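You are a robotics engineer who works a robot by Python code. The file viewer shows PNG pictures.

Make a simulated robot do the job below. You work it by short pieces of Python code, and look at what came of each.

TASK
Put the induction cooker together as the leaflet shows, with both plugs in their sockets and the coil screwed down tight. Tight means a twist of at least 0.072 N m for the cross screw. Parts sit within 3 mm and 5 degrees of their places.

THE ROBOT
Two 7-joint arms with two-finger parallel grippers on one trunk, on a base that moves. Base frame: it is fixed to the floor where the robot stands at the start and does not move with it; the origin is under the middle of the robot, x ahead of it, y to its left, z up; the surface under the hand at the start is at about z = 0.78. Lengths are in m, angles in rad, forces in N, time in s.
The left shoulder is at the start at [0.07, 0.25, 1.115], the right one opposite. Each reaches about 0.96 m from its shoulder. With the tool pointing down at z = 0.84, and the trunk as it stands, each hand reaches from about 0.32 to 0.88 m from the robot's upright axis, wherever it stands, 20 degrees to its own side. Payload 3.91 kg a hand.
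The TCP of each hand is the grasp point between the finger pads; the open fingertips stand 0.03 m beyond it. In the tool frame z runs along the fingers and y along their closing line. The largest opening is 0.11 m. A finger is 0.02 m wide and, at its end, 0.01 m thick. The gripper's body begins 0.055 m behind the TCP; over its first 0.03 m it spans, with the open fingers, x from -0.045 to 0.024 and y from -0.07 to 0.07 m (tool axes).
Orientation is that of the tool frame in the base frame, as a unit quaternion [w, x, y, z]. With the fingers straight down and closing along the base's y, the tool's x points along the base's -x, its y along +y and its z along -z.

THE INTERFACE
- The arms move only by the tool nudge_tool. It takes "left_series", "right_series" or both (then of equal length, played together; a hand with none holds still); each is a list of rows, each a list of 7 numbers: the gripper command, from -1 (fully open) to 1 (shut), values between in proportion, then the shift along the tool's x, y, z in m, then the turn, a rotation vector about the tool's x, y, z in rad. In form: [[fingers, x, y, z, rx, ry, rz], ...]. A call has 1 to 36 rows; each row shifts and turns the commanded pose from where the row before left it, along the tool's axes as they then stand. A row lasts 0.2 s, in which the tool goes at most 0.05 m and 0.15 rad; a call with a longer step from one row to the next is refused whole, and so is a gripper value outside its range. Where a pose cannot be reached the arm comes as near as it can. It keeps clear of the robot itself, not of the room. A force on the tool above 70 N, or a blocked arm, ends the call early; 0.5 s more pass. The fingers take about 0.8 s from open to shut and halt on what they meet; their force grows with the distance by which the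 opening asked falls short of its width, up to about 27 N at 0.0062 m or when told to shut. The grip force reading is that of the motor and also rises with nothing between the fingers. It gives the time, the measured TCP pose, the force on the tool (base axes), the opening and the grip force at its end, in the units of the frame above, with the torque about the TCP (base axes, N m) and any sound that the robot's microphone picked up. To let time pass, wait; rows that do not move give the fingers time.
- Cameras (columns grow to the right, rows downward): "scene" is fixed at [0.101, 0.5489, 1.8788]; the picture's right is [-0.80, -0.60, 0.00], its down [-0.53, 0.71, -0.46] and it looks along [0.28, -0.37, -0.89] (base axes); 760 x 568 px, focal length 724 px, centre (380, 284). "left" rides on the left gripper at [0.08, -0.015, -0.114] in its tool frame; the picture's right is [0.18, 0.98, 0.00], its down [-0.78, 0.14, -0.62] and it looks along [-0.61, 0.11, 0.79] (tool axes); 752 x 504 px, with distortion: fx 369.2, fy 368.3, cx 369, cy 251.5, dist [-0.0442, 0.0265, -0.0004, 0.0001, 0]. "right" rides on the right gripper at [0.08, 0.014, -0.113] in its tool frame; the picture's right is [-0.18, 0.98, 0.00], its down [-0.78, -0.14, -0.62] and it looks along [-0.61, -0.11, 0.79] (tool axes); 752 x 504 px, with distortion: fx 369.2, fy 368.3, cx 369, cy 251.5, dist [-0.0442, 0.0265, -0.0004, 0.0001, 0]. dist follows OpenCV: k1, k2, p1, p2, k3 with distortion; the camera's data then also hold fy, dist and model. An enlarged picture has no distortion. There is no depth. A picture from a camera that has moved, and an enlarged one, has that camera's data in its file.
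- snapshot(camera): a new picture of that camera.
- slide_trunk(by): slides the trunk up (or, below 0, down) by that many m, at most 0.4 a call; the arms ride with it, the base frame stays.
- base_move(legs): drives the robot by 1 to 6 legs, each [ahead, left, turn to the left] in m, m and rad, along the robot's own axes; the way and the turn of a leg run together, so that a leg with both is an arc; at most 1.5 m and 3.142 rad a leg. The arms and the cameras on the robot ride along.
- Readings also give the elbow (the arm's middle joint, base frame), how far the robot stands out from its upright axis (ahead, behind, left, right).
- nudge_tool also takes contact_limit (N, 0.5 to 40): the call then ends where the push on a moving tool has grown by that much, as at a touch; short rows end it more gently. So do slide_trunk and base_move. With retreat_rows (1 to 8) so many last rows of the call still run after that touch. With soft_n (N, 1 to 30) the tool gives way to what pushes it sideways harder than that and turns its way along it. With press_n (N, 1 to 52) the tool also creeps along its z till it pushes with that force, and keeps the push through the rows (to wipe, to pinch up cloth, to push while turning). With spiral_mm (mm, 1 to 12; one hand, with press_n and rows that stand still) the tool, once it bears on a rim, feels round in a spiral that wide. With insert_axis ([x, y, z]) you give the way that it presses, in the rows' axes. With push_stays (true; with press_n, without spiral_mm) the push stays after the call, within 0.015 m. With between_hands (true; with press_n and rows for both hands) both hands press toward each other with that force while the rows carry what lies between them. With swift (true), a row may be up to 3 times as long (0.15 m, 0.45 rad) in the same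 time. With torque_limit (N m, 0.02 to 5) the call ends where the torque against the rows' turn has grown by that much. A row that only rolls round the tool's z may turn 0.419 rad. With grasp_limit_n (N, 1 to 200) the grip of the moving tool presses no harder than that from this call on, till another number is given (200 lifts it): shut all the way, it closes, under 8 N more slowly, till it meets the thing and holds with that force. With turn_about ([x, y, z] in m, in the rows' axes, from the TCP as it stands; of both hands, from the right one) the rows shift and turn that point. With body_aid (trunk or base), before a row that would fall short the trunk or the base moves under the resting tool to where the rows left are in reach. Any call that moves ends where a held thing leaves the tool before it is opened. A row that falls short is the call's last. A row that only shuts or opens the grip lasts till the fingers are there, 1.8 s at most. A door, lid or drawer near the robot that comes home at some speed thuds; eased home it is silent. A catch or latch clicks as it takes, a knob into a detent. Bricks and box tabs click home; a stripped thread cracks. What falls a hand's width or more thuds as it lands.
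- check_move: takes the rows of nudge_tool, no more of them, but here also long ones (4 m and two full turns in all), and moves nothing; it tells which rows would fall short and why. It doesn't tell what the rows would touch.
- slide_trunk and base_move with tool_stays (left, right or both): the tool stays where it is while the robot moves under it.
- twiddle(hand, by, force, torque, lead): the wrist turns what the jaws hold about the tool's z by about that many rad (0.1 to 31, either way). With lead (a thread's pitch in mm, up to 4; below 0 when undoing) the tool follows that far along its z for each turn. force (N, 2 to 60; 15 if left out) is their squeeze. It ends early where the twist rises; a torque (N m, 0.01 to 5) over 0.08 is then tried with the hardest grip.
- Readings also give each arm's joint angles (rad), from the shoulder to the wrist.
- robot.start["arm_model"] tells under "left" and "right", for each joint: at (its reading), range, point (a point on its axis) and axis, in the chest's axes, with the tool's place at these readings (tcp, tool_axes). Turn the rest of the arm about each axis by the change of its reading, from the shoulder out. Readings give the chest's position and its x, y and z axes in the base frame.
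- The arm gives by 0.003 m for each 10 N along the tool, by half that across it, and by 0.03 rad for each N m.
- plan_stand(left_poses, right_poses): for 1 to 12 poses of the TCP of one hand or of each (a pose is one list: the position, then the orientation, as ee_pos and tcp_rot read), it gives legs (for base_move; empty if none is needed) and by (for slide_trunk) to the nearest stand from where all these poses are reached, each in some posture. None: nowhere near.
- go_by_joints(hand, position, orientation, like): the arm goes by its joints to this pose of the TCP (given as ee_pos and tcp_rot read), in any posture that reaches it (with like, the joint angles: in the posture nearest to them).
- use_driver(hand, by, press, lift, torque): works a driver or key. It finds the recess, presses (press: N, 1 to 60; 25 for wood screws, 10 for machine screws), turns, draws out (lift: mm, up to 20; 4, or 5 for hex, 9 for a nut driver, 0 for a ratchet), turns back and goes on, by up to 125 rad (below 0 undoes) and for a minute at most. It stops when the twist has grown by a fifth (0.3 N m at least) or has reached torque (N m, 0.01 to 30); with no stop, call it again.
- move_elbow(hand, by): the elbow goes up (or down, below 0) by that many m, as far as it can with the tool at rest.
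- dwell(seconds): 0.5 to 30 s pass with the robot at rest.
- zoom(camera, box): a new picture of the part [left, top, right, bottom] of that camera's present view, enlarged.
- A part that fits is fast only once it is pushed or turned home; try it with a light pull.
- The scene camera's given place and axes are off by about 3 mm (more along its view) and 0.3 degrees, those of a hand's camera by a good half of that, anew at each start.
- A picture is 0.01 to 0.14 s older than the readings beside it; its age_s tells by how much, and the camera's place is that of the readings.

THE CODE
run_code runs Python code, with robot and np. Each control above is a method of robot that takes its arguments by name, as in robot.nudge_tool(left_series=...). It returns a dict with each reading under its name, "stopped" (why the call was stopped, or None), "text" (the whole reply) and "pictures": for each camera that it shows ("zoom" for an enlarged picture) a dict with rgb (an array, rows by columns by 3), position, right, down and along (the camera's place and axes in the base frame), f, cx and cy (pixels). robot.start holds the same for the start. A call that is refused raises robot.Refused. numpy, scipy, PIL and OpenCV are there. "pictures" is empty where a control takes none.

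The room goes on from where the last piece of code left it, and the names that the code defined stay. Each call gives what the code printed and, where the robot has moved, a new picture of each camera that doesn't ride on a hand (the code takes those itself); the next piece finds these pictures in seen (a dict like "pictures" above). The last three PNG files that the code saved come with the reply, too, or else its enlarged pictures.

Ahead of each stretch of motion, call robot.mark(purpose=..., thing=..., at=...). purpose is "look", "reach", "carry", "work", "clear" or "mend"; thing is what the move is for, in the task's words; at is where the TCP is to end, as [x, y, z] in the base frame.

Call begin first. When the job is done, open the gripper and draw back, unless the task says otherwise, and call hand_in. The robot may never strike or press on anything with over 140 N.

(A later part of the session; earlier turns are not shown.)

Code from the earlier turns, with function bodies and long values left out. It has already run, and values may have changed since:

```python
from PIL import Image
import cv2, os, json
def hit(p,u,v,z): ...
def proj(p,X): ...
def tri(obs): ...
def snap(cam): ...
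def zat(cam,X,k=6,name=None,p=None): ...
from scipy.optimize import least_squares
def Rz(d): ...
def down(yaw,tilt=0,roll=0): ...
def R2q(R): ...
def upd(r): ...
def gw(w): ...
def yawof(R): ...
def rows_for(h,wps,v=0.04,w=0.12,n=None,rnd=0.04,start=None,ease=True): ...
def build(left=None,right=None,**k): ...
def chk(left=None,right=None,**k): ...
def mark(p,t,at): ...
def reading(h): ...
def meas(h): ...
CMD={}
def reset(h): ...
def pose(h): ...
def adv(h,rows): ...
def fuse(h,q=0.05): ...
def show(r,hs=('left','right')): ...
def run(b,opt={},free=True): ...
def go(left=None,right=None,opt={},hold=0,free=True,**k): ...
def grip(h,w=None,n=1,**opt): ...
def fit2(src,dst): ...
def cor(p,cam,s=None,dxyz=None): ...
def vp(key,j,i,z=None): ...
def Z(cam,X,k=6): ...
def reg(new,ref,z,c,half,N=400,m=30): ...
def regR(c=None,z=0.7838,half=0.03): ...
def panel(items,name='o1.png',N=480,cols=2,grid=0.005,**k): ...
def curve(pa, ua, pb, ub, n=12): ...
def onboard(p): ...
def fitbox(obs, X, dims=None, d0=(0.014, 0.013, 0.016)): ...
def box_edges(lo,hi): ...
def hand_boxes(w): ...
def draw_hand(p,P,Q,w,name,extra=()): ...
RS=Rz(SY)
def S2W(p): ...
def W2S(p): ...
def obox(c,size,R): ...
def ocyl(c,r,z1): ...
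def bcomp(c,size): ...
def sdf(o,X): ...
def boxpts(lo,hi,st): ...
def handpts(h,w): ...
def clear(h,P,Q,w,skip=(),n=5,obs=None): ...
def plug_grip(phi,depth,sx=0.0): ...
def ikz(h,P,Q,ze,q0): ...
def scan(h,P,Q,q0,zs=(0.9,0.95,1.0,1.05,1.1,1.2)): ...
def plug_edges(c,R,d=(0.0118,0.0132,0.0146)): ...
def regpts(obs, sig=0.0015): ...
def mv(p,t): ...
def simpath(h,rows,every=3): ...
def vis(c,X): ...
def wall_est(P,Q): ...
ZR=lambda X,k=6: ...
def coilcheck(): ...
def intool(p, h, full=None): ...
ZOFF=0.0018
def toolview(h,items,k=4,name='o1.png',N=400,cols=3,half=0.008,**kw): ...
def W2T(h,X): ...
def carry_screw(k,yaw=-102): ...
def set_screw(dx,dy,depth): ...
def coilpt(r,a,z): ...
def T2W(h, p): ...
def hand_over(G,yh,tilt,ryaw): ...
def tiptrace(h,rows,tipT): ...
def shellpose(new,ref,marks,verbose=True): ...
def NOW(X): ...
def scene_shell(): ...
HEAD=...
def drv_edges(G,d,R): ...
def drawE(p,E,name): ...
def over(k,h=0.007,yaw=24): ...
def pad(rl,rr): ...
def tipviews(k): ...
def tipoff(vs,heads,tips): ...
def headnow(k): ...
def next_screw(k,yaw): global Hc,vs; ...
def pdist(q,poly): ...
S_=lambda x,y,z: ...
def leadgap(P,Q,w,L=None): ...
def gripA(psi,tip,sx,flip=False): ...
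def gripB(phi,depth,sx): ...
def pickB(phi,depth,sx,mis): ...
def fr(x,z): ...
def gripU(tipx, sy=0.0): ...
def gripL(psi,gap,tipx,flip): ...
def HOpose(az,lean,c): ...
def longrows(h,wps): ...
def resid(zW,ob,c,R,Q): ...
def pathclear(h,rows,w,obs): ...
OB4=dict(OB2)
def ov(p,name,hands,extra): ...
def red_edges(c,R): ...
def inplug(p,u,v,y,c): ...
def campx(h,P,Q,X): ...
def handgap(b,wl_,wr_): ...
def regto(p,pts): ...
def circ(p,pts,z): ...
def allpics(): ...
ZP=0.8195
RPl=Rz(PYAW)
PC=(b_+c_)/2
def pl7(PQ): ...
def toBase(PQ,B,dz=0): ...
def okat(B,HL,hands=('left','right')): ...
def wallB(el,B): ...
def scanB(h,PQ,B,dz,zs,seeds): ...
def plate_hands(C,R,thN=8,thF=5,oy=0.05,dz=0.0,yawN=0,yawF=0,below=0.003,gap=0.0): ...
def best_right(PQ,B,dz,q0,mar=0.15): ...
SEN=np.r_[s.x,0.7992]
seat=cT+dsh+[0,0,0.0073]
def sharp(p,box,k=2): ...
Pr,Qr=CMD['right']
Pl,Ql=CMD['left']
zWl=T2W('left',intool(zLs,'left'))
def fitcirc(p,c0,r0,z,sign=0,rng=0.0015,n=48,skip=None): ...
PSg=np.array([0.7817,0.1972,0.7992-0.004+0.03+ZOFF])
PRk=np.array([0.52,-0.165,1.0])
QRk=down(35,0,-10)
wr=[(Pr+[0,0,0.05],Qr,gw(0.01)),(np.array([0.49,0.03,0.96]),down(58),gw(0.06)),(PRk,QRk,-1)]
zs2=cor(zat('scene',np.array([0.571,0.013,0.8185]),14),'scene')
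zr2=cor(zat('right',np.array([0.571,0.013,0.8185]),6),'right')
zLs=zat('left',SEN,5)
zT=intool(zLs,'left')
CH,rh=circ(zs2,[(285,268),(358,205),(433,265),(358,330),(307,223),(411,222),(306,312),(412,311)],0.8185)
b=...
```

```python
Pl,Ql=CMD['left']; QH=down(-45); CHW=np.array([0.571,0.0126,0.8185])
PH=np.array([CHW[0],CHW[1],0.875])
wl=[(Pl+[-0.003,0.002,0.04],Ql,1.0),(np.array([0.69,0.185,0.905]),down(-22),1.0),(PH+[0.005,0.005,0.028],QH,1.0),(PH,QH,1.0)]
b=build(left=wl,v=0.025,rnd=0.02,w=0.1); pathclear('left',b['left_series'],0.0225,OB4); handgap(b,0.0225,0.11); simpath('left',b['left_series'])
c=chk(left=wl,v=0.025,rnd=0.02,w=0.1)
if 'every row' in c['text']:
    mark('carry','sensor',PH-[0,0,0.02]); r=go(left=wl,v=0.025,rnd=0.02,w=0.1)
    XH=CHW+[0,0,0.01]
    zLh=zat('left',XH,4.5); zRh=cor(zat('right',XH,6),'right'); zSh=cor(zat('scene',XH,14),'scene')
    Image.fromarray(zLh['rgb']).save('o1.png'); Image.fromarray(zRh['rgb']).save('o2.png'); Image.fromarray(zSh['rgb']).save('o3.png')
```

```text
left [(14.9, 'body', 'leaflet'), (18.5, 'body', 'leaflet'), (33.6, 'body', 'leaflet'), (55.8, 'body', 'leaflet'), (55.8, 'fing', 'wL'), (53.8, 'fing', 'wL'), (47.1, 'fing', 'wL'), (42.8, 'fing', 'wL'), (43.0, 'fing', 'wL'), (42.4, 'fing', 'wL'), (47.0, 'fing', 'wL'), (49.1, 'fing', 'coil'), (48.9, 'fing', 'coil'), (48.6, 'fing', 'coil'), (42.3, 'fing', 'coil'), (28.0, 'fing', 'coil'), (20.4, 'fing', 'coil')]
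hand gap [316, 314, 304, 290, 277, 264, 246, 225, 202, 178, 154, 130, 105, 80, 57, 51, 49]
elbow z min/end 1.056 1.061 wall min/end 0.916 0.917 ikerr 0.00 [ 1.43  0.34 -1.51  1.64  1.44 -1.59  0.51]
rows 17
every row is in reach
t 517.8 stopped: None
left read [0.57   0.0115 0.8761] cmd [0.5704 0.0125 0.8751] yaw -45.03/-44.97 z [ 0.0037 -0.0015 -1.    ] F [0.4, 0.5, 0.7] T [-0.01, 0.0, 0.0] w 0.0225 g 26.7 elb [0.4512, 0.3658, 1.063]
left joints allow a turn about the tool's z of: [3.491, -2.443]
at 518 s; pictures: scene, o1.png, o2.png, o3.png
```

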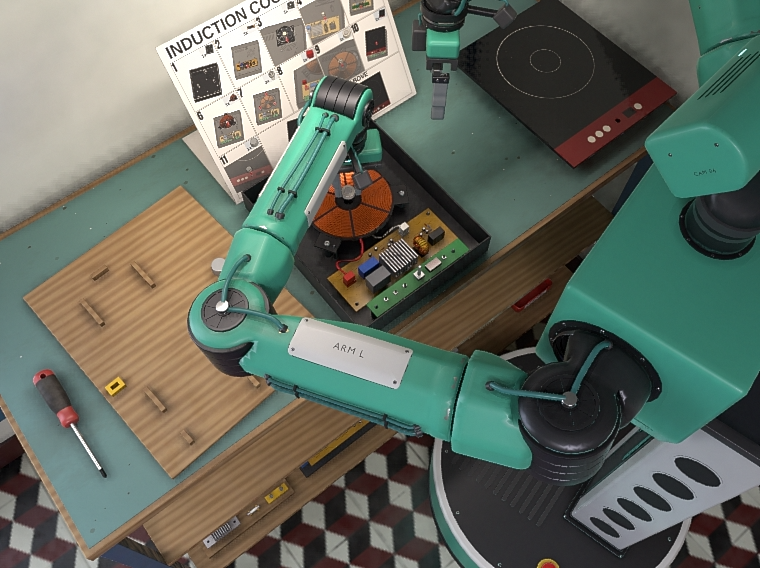

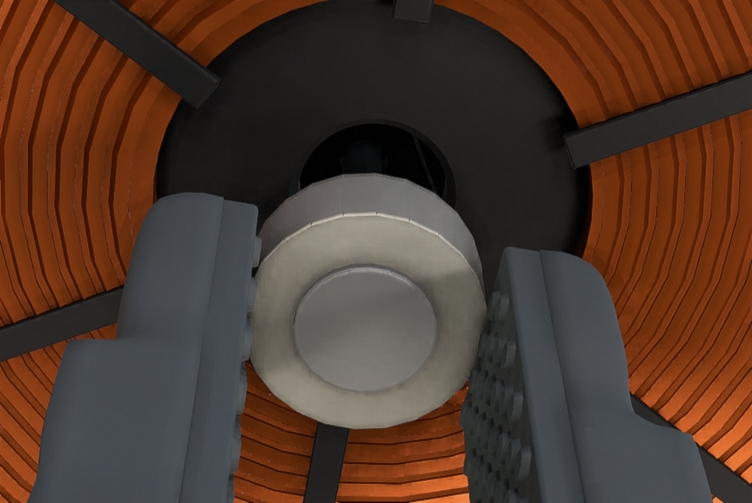

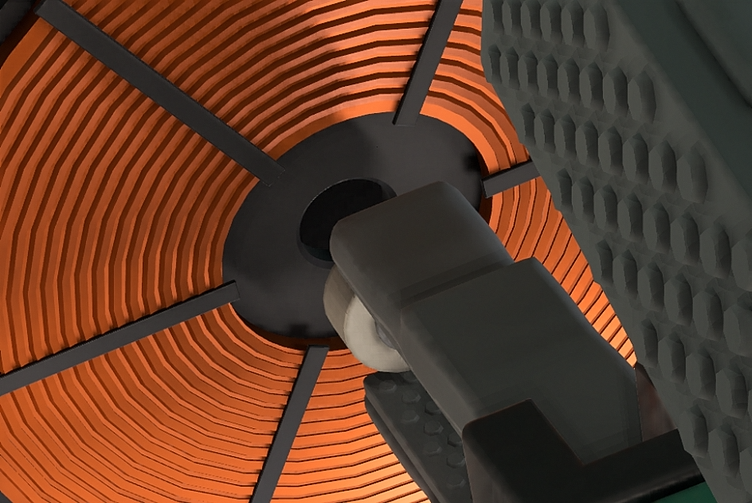

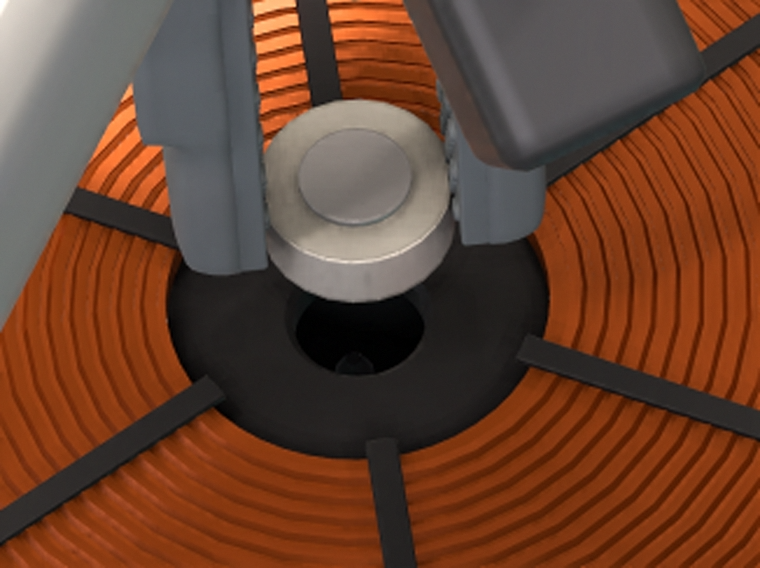

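```python
Pl,Ql=CMD['left']; zWl=T2W('left',intool(zLh,'left'))
ztop=Pl[2]-ZOFF-0.027; print('top z',ztop)
cs,_=fitcirc(zWl,hit(zWl,367,322,ztop),0.012,ztop); print('sensor (left cam)',cs)
sp=[hit(zWl,u,v,0.8243) for u,v in[(208,92),(413,19),(571,150)]]; ch=circ(zWl,[(208,92),(413,19),(571,150)],0.8243); print('spokes',ch,[np.round(np.linalg.norm(p[:2]-CHW[:2]),4) for p in sp])
print('hole (left cam)',circ(zWl,[(289,185),(312,140),(372,118),(432,143),(456,195)],0.8185))
for z in(ztop-0.001,ztop,ztop+0.001): print('sensor (scene)',z,fitcirc(zSh,hit(zSh,357,181,z),0.012,z)[0])
print('hole (scene)',circ(zSh,[(285,315),(306,359),(358,376),(411,358),(433,312)],0.8185))
zr5=mv(zRh,np.r_[CHW[:2]-circ(zr2,[(318,262),(421,240),(375,207),(358,299),(335,225),(408,212),(402,280),(326,287)],0.8185)[0],0])
for z in(ztop-0.001,ztop,ztop+0.001):
    X=np.array([hit(zr5,u,v,z)[:2] for u,v in[(347,305),(344,325),(352,348),(372,366),(398,373)]]); s=least_squares(lambda c:np.linalg.norm(X-c,axis=1)-0.012,CHW[:2]); print('sensor (right)',z,s.x)
```

```text
top z 0.8462736594677421
sensor (left cam) [0.57   0.0125 0.012 ]
spokes (array([0.5703, 0.0136]), np.float64(0.022223946585584003)) [np.float64(0.0227), np.float64(0.0234), np.float64(0.023)]
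hole (left cam) (array([0.5704, 0.0133]), np.float64(0.009301169477236153))
sensor (scene) 0.8452736594677421 [0.5716 0.0106 0.0121]
sensor (scene) 0.8462736594677421 [0.5711 0.0112 0.0121]
sensor (scene) 0.8472736594677421 [0.5707 0.0117 0.0121]
hole (scene) (array([0.571 , 0.0122]), np.float64(0.009286607192521746))
sensor (right) 0.8452736594677421 [0.5713 0.0132]
sensor (right) 0.8462736594677421 [0.5708 0.0123]
sensor (right) 0.8472736594677421 [0.5703 0.0115]
at 518 s; pictures: none, as the robot has not moved
```

```python
P1=Pl+[0.00025,0.0008,0]; mark('carry','sensor',P1-[0,0,0.0195])
r=go(left=[(P1-[0,0,0.007],Ql,1.0),(P1-[0,0,0.0205],Ql,1.0)],v=0.003,rnd=0.002,opt={'contact_limit':5}); print('down',Pl[2]-CMD['left'][0][2])
zLh=zat('left',XH,4.5); zRh=cor(zat('right',XH,7),'right'); zSh=cor(zat('scene',XH,14),'scene')
Image.fromarray(zLh['rgb']).save('o1.png'); Image.fromarray(zRh['rgb']).save('o2.png'); Image.fromarray(zSh['rgb']).save('o3.png')
```

```text
t 519.8 stopped: None
left read [0.5693 0.0117 0.8567] cmd [0.5704 0.0133 0.855 ] yaw -45.03/-44.97 z [ 0.0037 -0.0015 -1.    ] F [-1.8, -0.3, 4.6] T [0.04, 0.05, -0.03] w 0.0225 g 26.8 elb [0.4468, 0.3653, 1.0519]
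left joints allow a turn about the tool's z of: [3.491, -2.443]|heard: snap
down 0.020118550429568005
at 520 s; pictures: scene, o1.png, o2.png, o3.png
```

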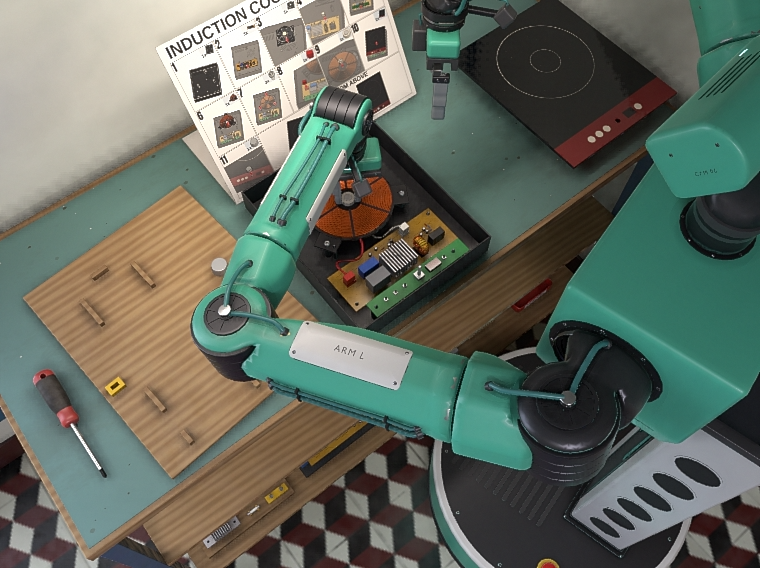

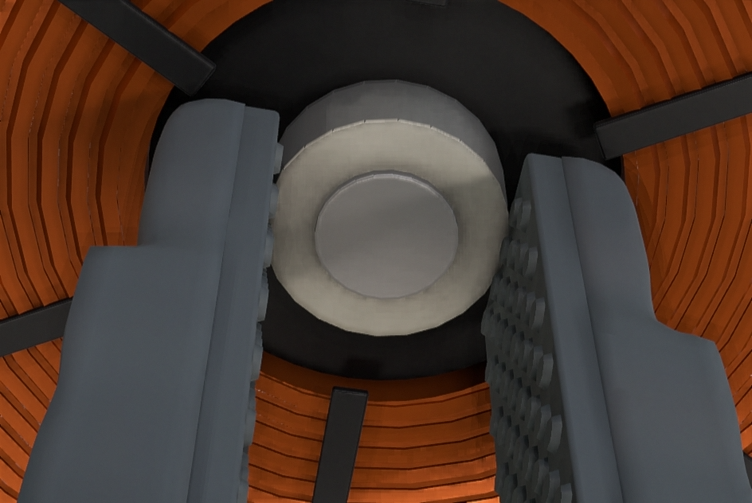

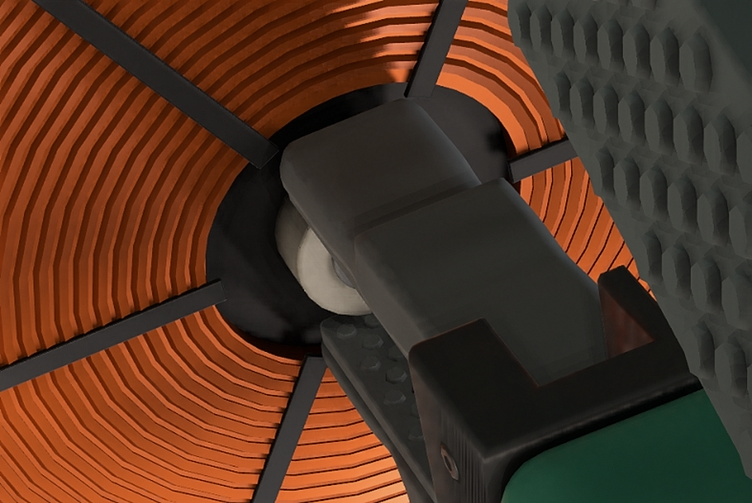

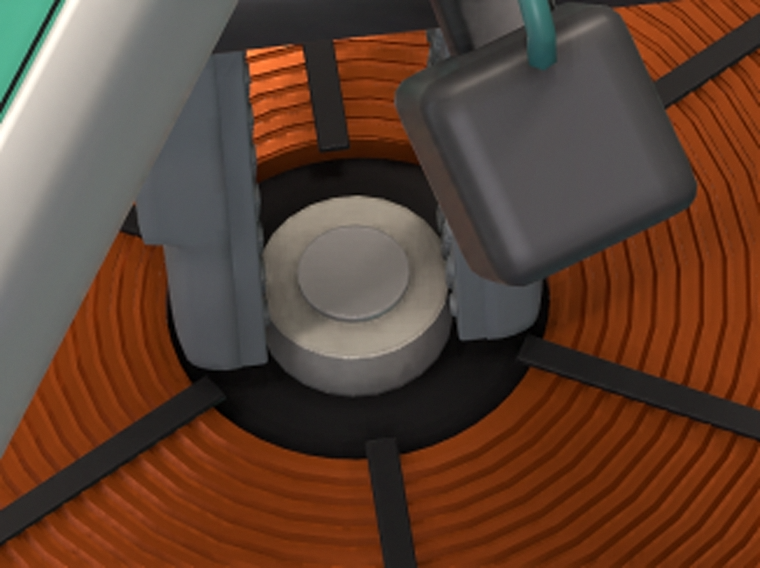

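```python
xy=RS.apply([-0.003,0.175,0]); B1=(xy[0],xy[1],-71.0); print(B1)
OY=0.055; Hh=plate_hands(PC,RPl,oy=OY,gap=0.012)
PRt,QRt=toBase(Hh['right'],B1); PLt,QLt=toBase(Hh['left'],B1); print(PRt,yawof(QRt),PLt,yawof(QLt))
Pl,Ql=CMD['left']; Pr,Qr=CMD['right']
PLc=np.array([0.57,0.31,0.97]); PRc=PRt+[0,0,0.10]
wl=[(Pl+[0,0,0.05],Ql,gw(0.036)),(PLc,QLt,-1)]
wr=[(Pr+[0.01,0.005,0],Qr,-1),(PRc,QRt,-1)]
def delayed(b,h,k):
    n=len(b[h+'_series']); return b
rl=rows_for('left',wl,v=0.03,rnd=0.02,w=0.12); rr=rows_for('right',[(PRc,QRt,-1)],v=0.025,w=0.1)
k=len(rl)-len(rr); b={'left_series':rl,'right_series':[[-1,0,0,0,0,0,0]]*k+rr}; print(len(rl),len(rr))
handgap(b,0.08,0.11); simpath('left',rl); simpath('right',rr); pathclear('left',rl,0.06,OB4); print(robot.check_move(**b)['text'])
```

```text
(np.float64(0.04186186230711866), np.float64(0.1699458280870108), -71.0)
[0.5727 0.0187 0.8401] 56.64999999999999 [0.7871 0.3445 0.8408] 56.65
19 10
hand gap [49, 49, 60, 79, 100, 121, 140, 157, 171, 178, 177, 172, 165, 153, 142, 133, 128, 127, 127]
elbow z min/end 1.058 1.104 wall min/end 0.917 1.080 ikerr 0.00 [ 1.5   0.98 -1.36  1.78  1.65 -1.7   1.79]
elbow z min/end 1.249 1.249 wall min/end 0.065 0.242 ikerr 0.00 [ 1.94  0.24 -2.01  1.66 -1.26  1.08 -2.84]
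left [(11.7, 'fing', 'coil'), (34.5, 'fing', 'coil'), (51.7, 'fing', 'coil'), (56.5, 'fing', 'coil'), (60.6, 'fing', 'coil'), (65.5, 'fing', 'coil'), (63.0, 'fing', 'wL'), (65.4, 'fing', 'wL'), (70.5, 'fing', 'wL'), (78.0, 'fing', 'wL'), (79.2, 'fing', 'wL'), (83.6, 'fing', 'wL'), (90.0, 'fing', 'wL'), (99.5, 'fing', 'wL'), (112.3, 'fing', 'wL'), (127.7, 'fing', 'wL'), (144.9, 'fing', 'wL'), (156.0, 'fing', 'table'), (157.4, 'fing', 'table')]
every row is in reach
at 520 s; pictures: scene
```

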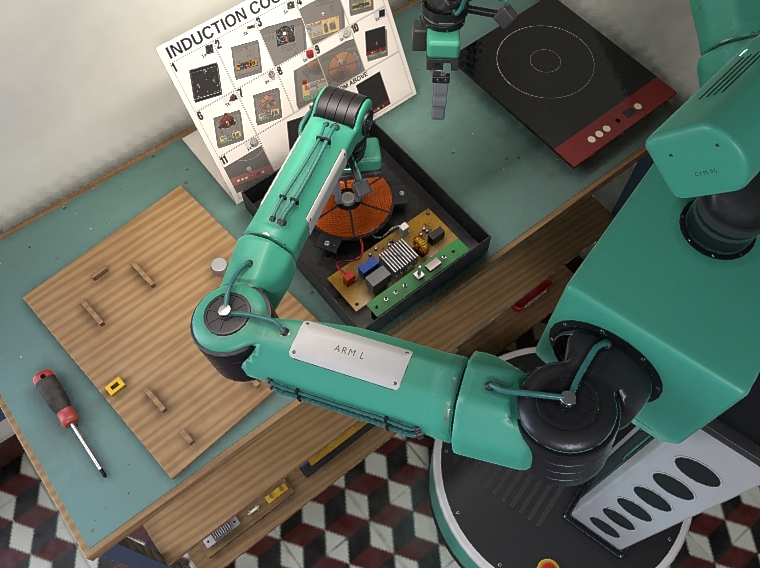

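```python
mark('clear','sensor',PLc)
r=run({'left_series':[[gw(0.031),0,0,-0.0008,0,0,0],[gw(0.031),0,0,-0.0008,0,0,0],[gw(0.031),0,0,-0.002,0,0,0]]},free=False)
Pl,Ql=CMD['left']; wl=[(Pl+[0,0,0.05],Ql,gw(0.036)),(PLc,QLt,-1)]
rl=rows_for('left',wl,v=0.03,rnd=0.02,w=0.12); k=len(rl)-len(rr)
mark('reach','top plate',PRc)
r=run({'left_series':rl,'right_series':[[-1,0,0,0,0,0,0]]*k+rr})
zRh=cor(zat('right',CHW,5),'right'); Image.fromarray(zRh['rgb']).save('o1.png'); Image.fromarray(snap('right')['rgb']).save('o2.png')
zSa=cor(zat('scene',np.array([0.47,0.07,0.81]),5),'scene'); Image.fromarray(zSa['rgb']).save('o3.png')
```

```text
t 521.5 stopped: None
left read [0.5686 0.0117 0.8579] cmd [0.5704 0.0133 0.8586] yaw -45.03/-44.97 z [ 0.0011 -0.0026 -1.    ] F [0.3, 0.2, -0.3] T [-0.02, -0.02, 0.0] w 0.0311 g 0.1 elb [0.4468, 0.3653, 1.0519]
left joints allow a turn about the tool's z of: [3.491, -2.443]
t 526.4 stopped: None
left read [0.5701 0.3097 0.9684] cmd [0.5702 0.3104 0.9688] yaw 56.36/56.50 z [-0.0471 -0.0728 -0.9962] F [-0.3, -0.1, 0.5] T [0.01, 0.01, 0.01] w 0.1085 g 0.1 elb [0.3059, 0.5739, 1.1011]
right read [0.5738 0.0186 0.9384] cmd [0.5733 0.019  0.9394] yaw 56.59/56.60 z [ 0.0796  0.113  -0.9904] F [-0.1, -0.7, 0.1] T [0.02, 0.03, -0.02] w 0.1098 g 0.0 elb [0.4393, -0.3339, 1.2549]
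left joints allow a turn about the tool's z of: [4.712, -1.222]|right joints allow a turn about the tool's z of: [6.283, -0.175]
at 526 s; pictures: scene, o1.png, o2.png, o3.png
```

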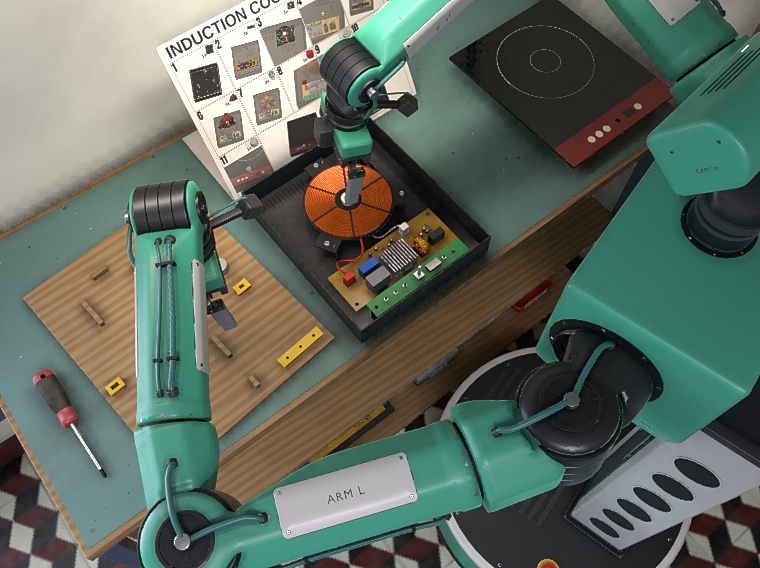

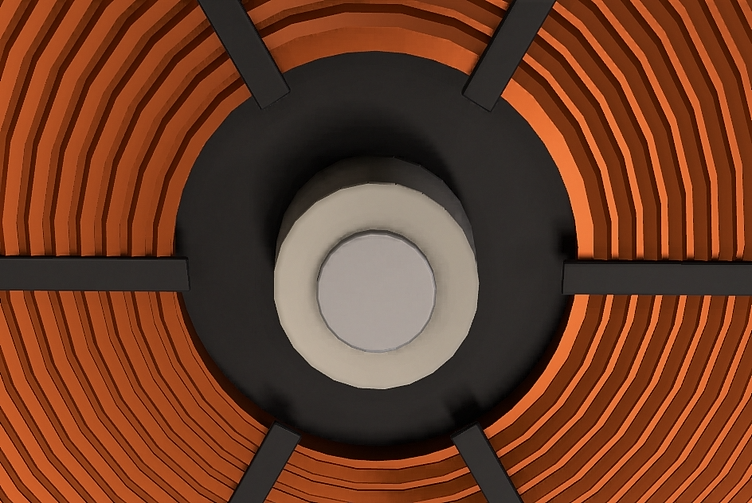

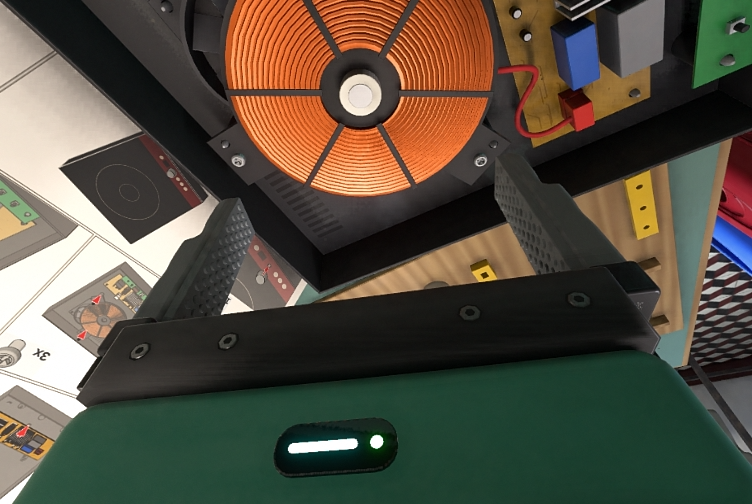

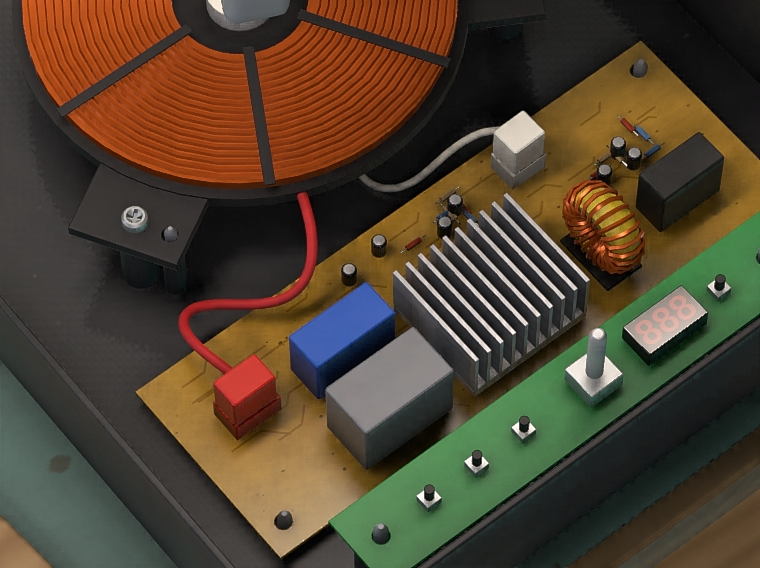

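```python
def crop(p,h=200,w=200,g=0.7):
    H,W=p['rgb'].shape[:2]; return (255*(p['rgb'][H//2-h:H//2+h,W//2-w:W//2+w]/255.)**g).astype('uint8')
ims=[crop(zat('scene',HEAD[k]-[0,0.0015,0.004],22)) for k in('postF','postL','postR')]+[crop(zat('scene',seat-[0,0,0.008],18)),crop(zat('right',HEAD['postF']-[0,0.0015,0.004],10)),crop(zat('right',seat-[0,0,0.008],8))]
Image.fromarray(np.vstack([np.hstack(ims[:3]),np.hstack(ims[3:])])).save('o1.png')
CORN={'NL':(0.3985,0.2020),'NR':(0.327,-0.0685),'FL':(0.7275,0.1155),'FR':(0.656,-0.1548)}
zc={k:cor(zat('scene',np.r_[v,0.8295],20),'scene') for k,v in CORN.items()}
zc['shaft']=cor(zat('scene',np.array([0.3858,0.0616,0.845]),20),'scene')
panel([(k,zc[k],0.8295,np.array(v),0.012,[v]) for k,v in CORN.items()]+[('shaft',zc['shaft'],0.8505,np.array([0.3858,0.0616]),0.012,[(0.3858,0.0616)])],name='o2.png',cols=3,N=400,gamma=0.5)
PCn={'NL':PC+RPl.apply([-0.17,0.14,0]),'NR':PC+RPl.apply([-0.17,-0.14,0]),'FL':PC+RPl.apply([0.17,0.14,0]),'hole':PC+RPl.apply([-0.1465,0,0])}
zp={k:cor(zat('scene',v,20),'scene') for k,v in PCn.items()}
panel([('p'+k,zp[k],ZP,v,0.012,[v]) for k,v in PCn.items()],name='o3.png',cols=2,N=400,gamma=0.6)
```

```text
at 526 s; pictures: o1.png, o2.png, o3.png
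```

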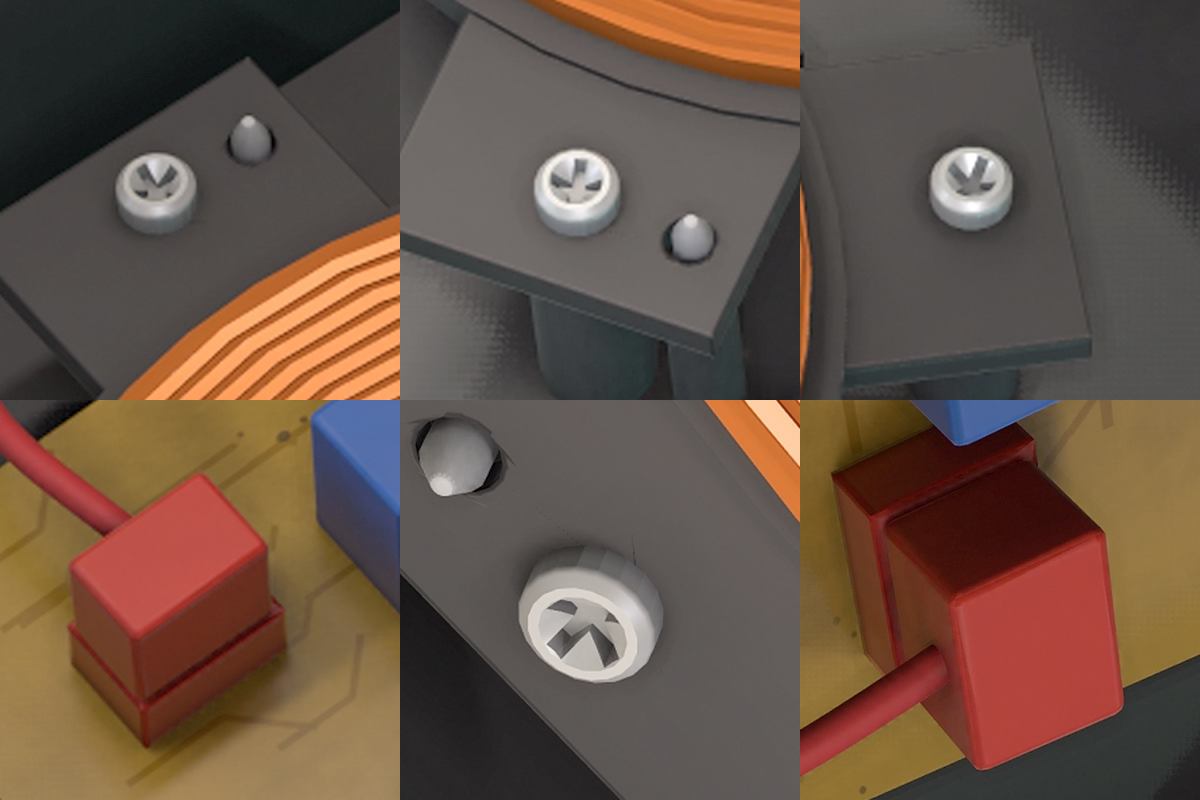

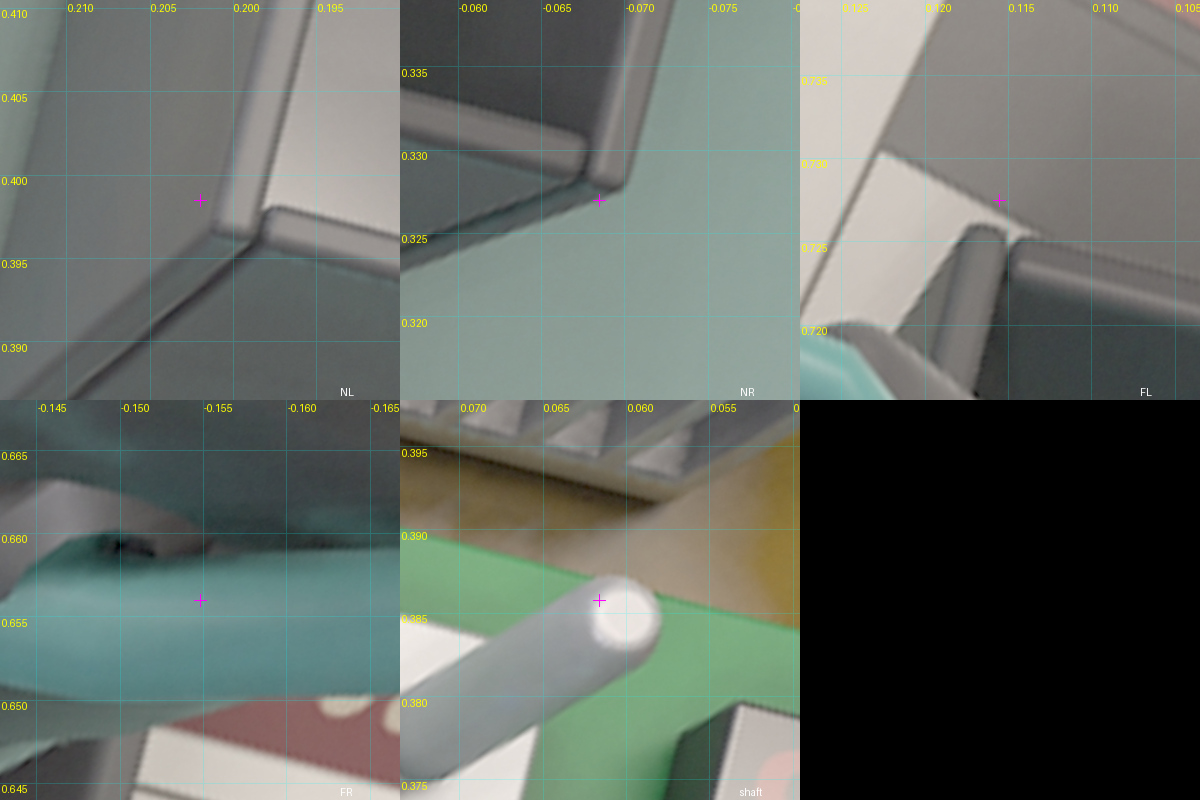

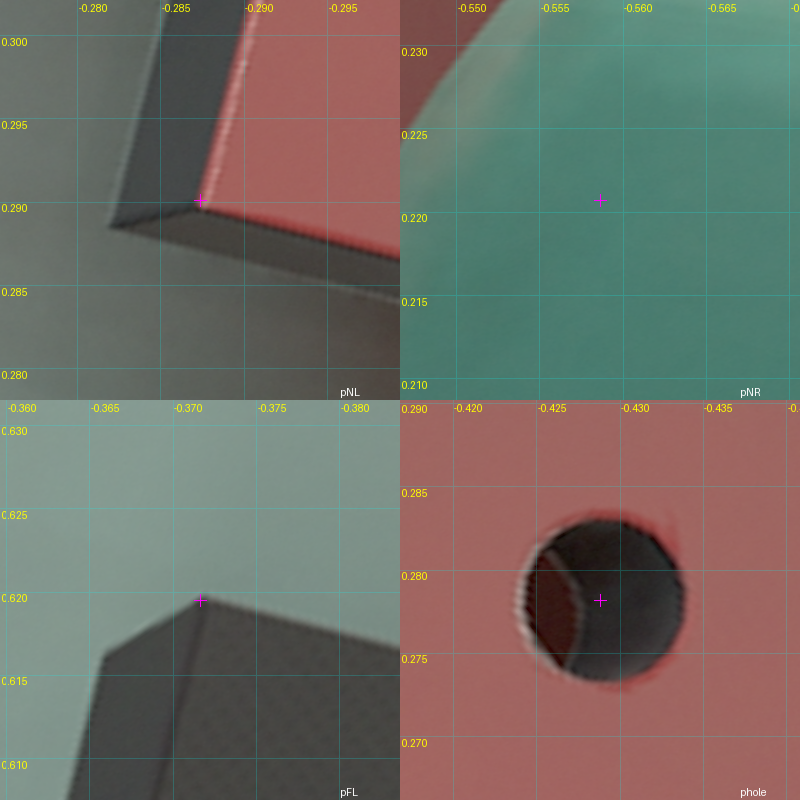

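```python
cs={k:vp(k,*uv) for k,uv in dict(NL=(212,232),NR=(622,192),FL=(967,222)).items()}
SHC=(cs['NR']+cs['FL'])/2+[0,0,0.0065]; SYn=(np.degrees(np.arctan2(*(cs['FL']-cs['NL'])[1::-1]))+np.degrees(np.arctan2(*(cs['NL']-cs['NR'])[1::-1]))-90)/2; RSn=Rz(SYn); SHAFT=vp('shaft',625,614); print(SHC,SYn,SHAFT)
ch=np.array([B1[0]-0.0026,B1[1]-0.001,0]); a1=np.radians(-25); tw=Rz(12.5).apply(ch)/(np.sin(a1/2)/(a1/2)); print(tw)
mark('reach','top plate',Hh['right'][0]+[0,0,0.1])
r=upd(robot.base_move(legs=[[float(tw[0]),float(tw[1]),float(a1)],[0,0,float(np.radians(-46))]])); reset('left'); reset('right'); show(r,['left','right']); print(r['robot x, y, heading'],r['chest position'],r['stands out'])
Image.fromarray(snap('left')['rgb']).save('o1.png'); Image.fromarray(snap('right')['rgb']).save('o2.png')
```

```text
[0.5268 0.0238 0.836 ] -14.282282498063193 [0.385  0.0601 0.8505]
[0.0018 0.1748 0.    ]
t 530.3 stopped: None
left read [ 0.5091 -0.2764  0.9685] cmd [ 0.5104 -0.2752  0.9683] yaw -15.65/-15.63 z [-0.0837  0.0216 -0.9963] F [0.3, 0.8, 0.2] T [0.02, 0.0, 0.02] w 0.1085 g 0.0 elb [0.6796, 0.0561, 1.0994]
right read [ 0.2355 -0.3694  0.9366] cmd [ 0.2357 -0.3697  0.9373] yaw -15.41/-15.47 z [ 0.1331 -0.0422 -0.9902] F [0.1, -0.6, -0.4] T [0.0, 0.02, 0.01] w 0.1098 g 0.0 elb [-0.1436, -0.352, 1.2524]
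[0.0385, 0.1703, -1.256] [0.0433, 0.1654, 1.1218] [0.638, 0.29, 0.653, 0.407]
at 530 s; pictures: scene, o1.png, o2.png
```

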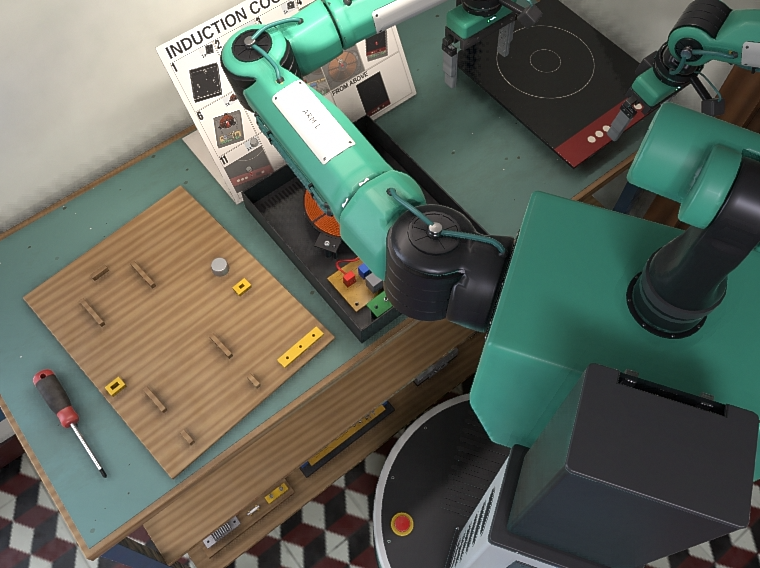

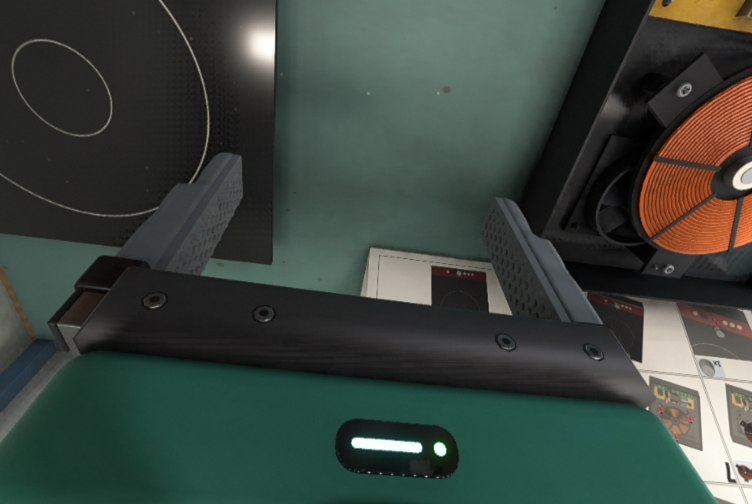

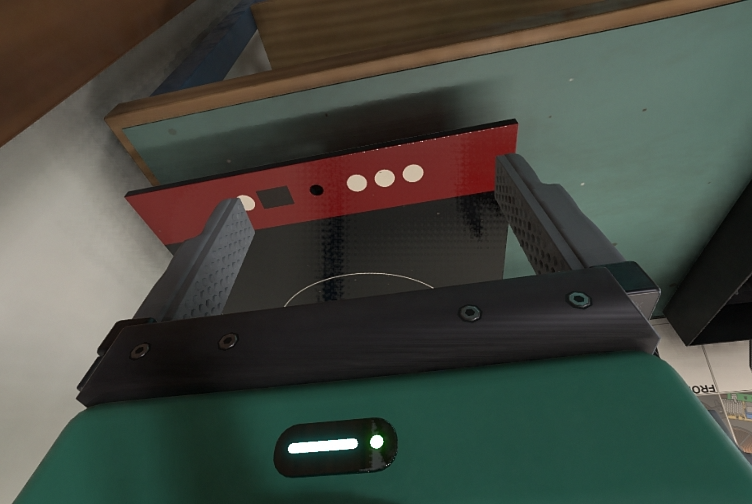

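```python
def hw(h,X,k,full=None): return T2W(h,intool(zat(h,X,k,None,full),h))
PCn={'NL':PC+RPl.apply([-0.17,0.14,0]),'NR':PC+RPl.apply([-0.17,-0.14,0]),'FL':PC+RPl.apply([0.17,0.14,0]),'hole':PC+RPl.apply([-0.1465,0,0])}
it=[('r'+k,hw('right',PCn[k],8),ZP,PCn[k],0.012,[PCn[k]]) for k in('NL','NR','hole')]+[('lFL',hw('left',PCn['FL'],8),ZP,PCn['FL'],0.012,[PCn['FL']])]
it+=[('lS',hw('left',CHW,6),0.8278,CHW,0.02,[CHW])]
panel(it,name='o1.png',cols=3,N=400,gamma=0.6)
z=zat('right',PC+RPl.apply([-0.17,0.0,-0.02]),2.5); Image.fromarray((255*(z['rgb']/255.)**0.55).astype('uint8')).save('o2.png')
```

```text
at 530 s; pictures: o1.png, o2.png
```

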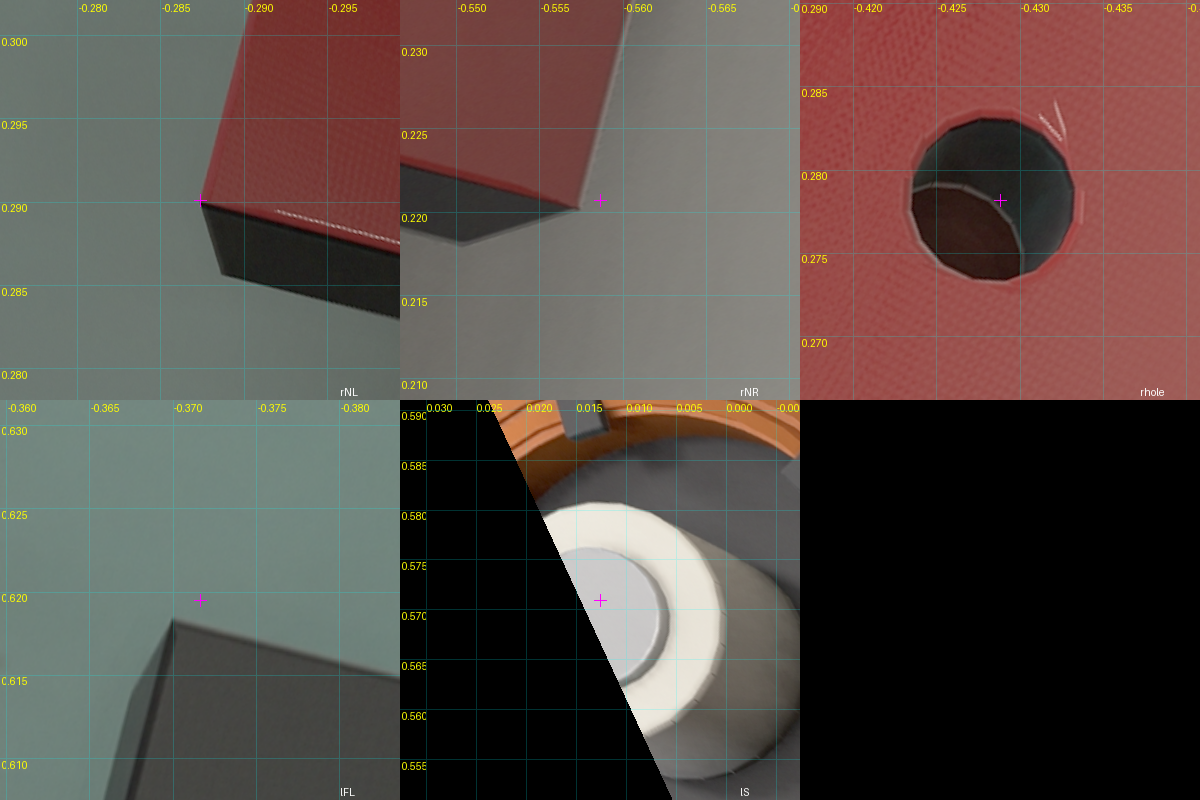

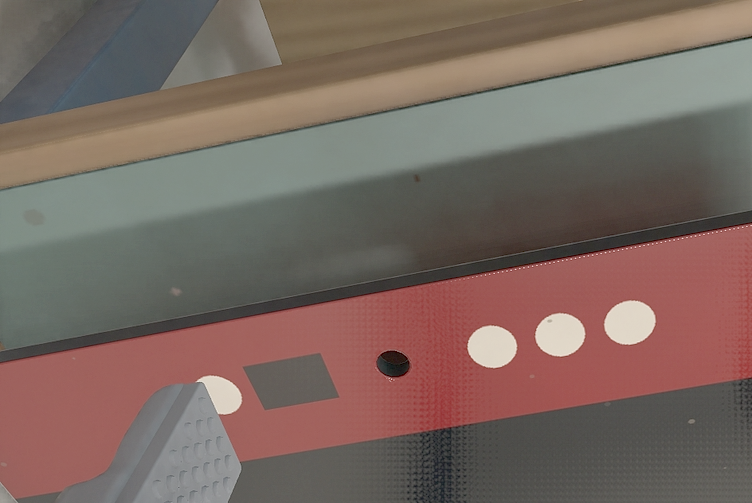

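```python
THN=THF=4.5; BEL=0.004
Hg=plate_hands(PC,RPl,thN=THN,thF=THF,oy=OY,gap=0.008,below=BEL)
Pl,Ql=CMD['left']; Pr,Qr=CMD['right']
wl=[(Hg['left'][0]+[0,0,0.075],Hg['left'][1],-1),(Hg['left'][0]+[0,0,0.018],Hg['left'][1],-1)]
wr=[(Hg['right'][0]+[0,0,0.06],Hg['right'][1],-1),(Hg['right'][0]+[0,0,0.018],Hg['right'][1],-1)]
b=build(left=wl,right=wr,v=0.022,rnd=0.03,w=0.1); simpath('left',b['left_series']); simpath('right',b['right_series']); pathclear('left',b['left_series'],0.11,OB4)
c=chk(left=wl,right=wr,v=0.022,rnd=0.03,w=0.1)
print(robot.check_move(left_series=longrows('left',[(Hg['left'][0]+[0,0,0.07],Hg['left'][1],-1),(Hg['left'][0],Hg['left'][1],-1)]),right_series=longrows('right',[(Hg['right'][0]+[0,0,0.06],Hg['right'][1],-1),(Hg['right'][0],Hg['right'][1],-1)]))['text'])
```

```text
elbow z min/end 1.067 1.067 wall min/end 0.509 0.509 ikerr 0.00 [ 1.41  0.53 -1.4   0.78  1.49 -1.55  1.24]
elbow z min/end 1.205 1.205 wall min/end 0.075 0.079 ikerr 0.00 [ 1.81  0.16 -2.07  1.59 -1.35  1.04 -2.83]
left [(140.8, 'fing', 'wR'), (145.8, 'fing', 'wR'), (144.4, 'fing', 'leaflet'), (129.9, 'fing', 'leaflet'), (116.3, 'fing', 'leaflet'), (104.8, 'fing', 'leaflet'), (96.2, 'fing', 'leaflet'), (91.0, 'body', 'leaflet'), (89.0, 'body', 'leaflet'), (91.5, 'body', 'leaflet'), (97.1, 'body', 'leaflet'), (86.0, 'fing', 'table'), (65.8, 'fing', 'table'), (52.2, 'fing', 'table'), (45.4, 'fing', 'table')]
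rows 15
every row is in reach
every row is in reach
at 530 s; pictures: scene
```

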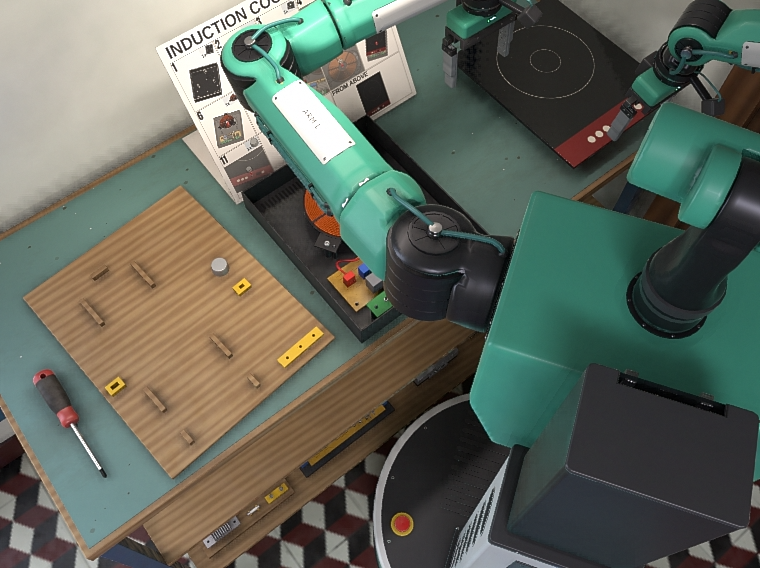

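```python
wl=[(Hg['left'][0]+[0,0,0.075],Hg['left'][1],-1),(Hg['left'][0],Hg['left'][1],-1)]
wr=[(Hg['right'][0]+[0,0,0.06],Hg['right'][1],-1),(Hg['right'][0],Hg['right'][1],-1)]
mark('reach','top plate',Hg['right'][0])
r=go(left=wl,right=wr,v=0.02,rnd=0.03,w=0.1)
fl=snap('left'); fr_=snap('right'); Image.fromarray(np.vstack([fl['rgb'],fr_['rgb']])).save('o1.png')
Image.fromarray((255*(zat('scene',Hg['left'][0]-[0,0,0.02],8)['rgb']/255.)**0.7).astype('uint8')).save('o2.png')
Image.fromarray((255*(zat('scene',Hg['right'][0]-[0,0,0.02],8)['rgb']/255.)**0.7).astype('uint8')).save('o3.png')
```

```text
t 534.8 stopped: None
left read [ 0.6168 -0.4594  0.8403] cmd [ 0.6173 -0.4586  0.8402] yaw -14.49/-14.45 z [-0.0741  0.0195 -0.9971] F [-0.3, -0.5, -0.1] T [0.02, -0.01, 0.03] w 0.1085 g 0.1 elb [0.5882, -0.0919, 1.0575]
right read [ 0.2489 -0.3662  0.8407] cmd [ 0.2495 -0.3656  0.8405] yaw -14.37/-14.40 z [ 0.0796 -0.0241 -0.9965] F [0.0, -0.4, -0.2] T [0.0, 0.01, 0.01] w 0.1098 g 0.1 elb [-0.1019, -0.36, 1.1947]
left joints allow a turn about the tool's z of: [4.189, -1.745]|right joints allow a turn about the tool's z of: [6.109, -0.175]
at 535 s; pictures: scene, o1.png, o2.png, o3.png
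```

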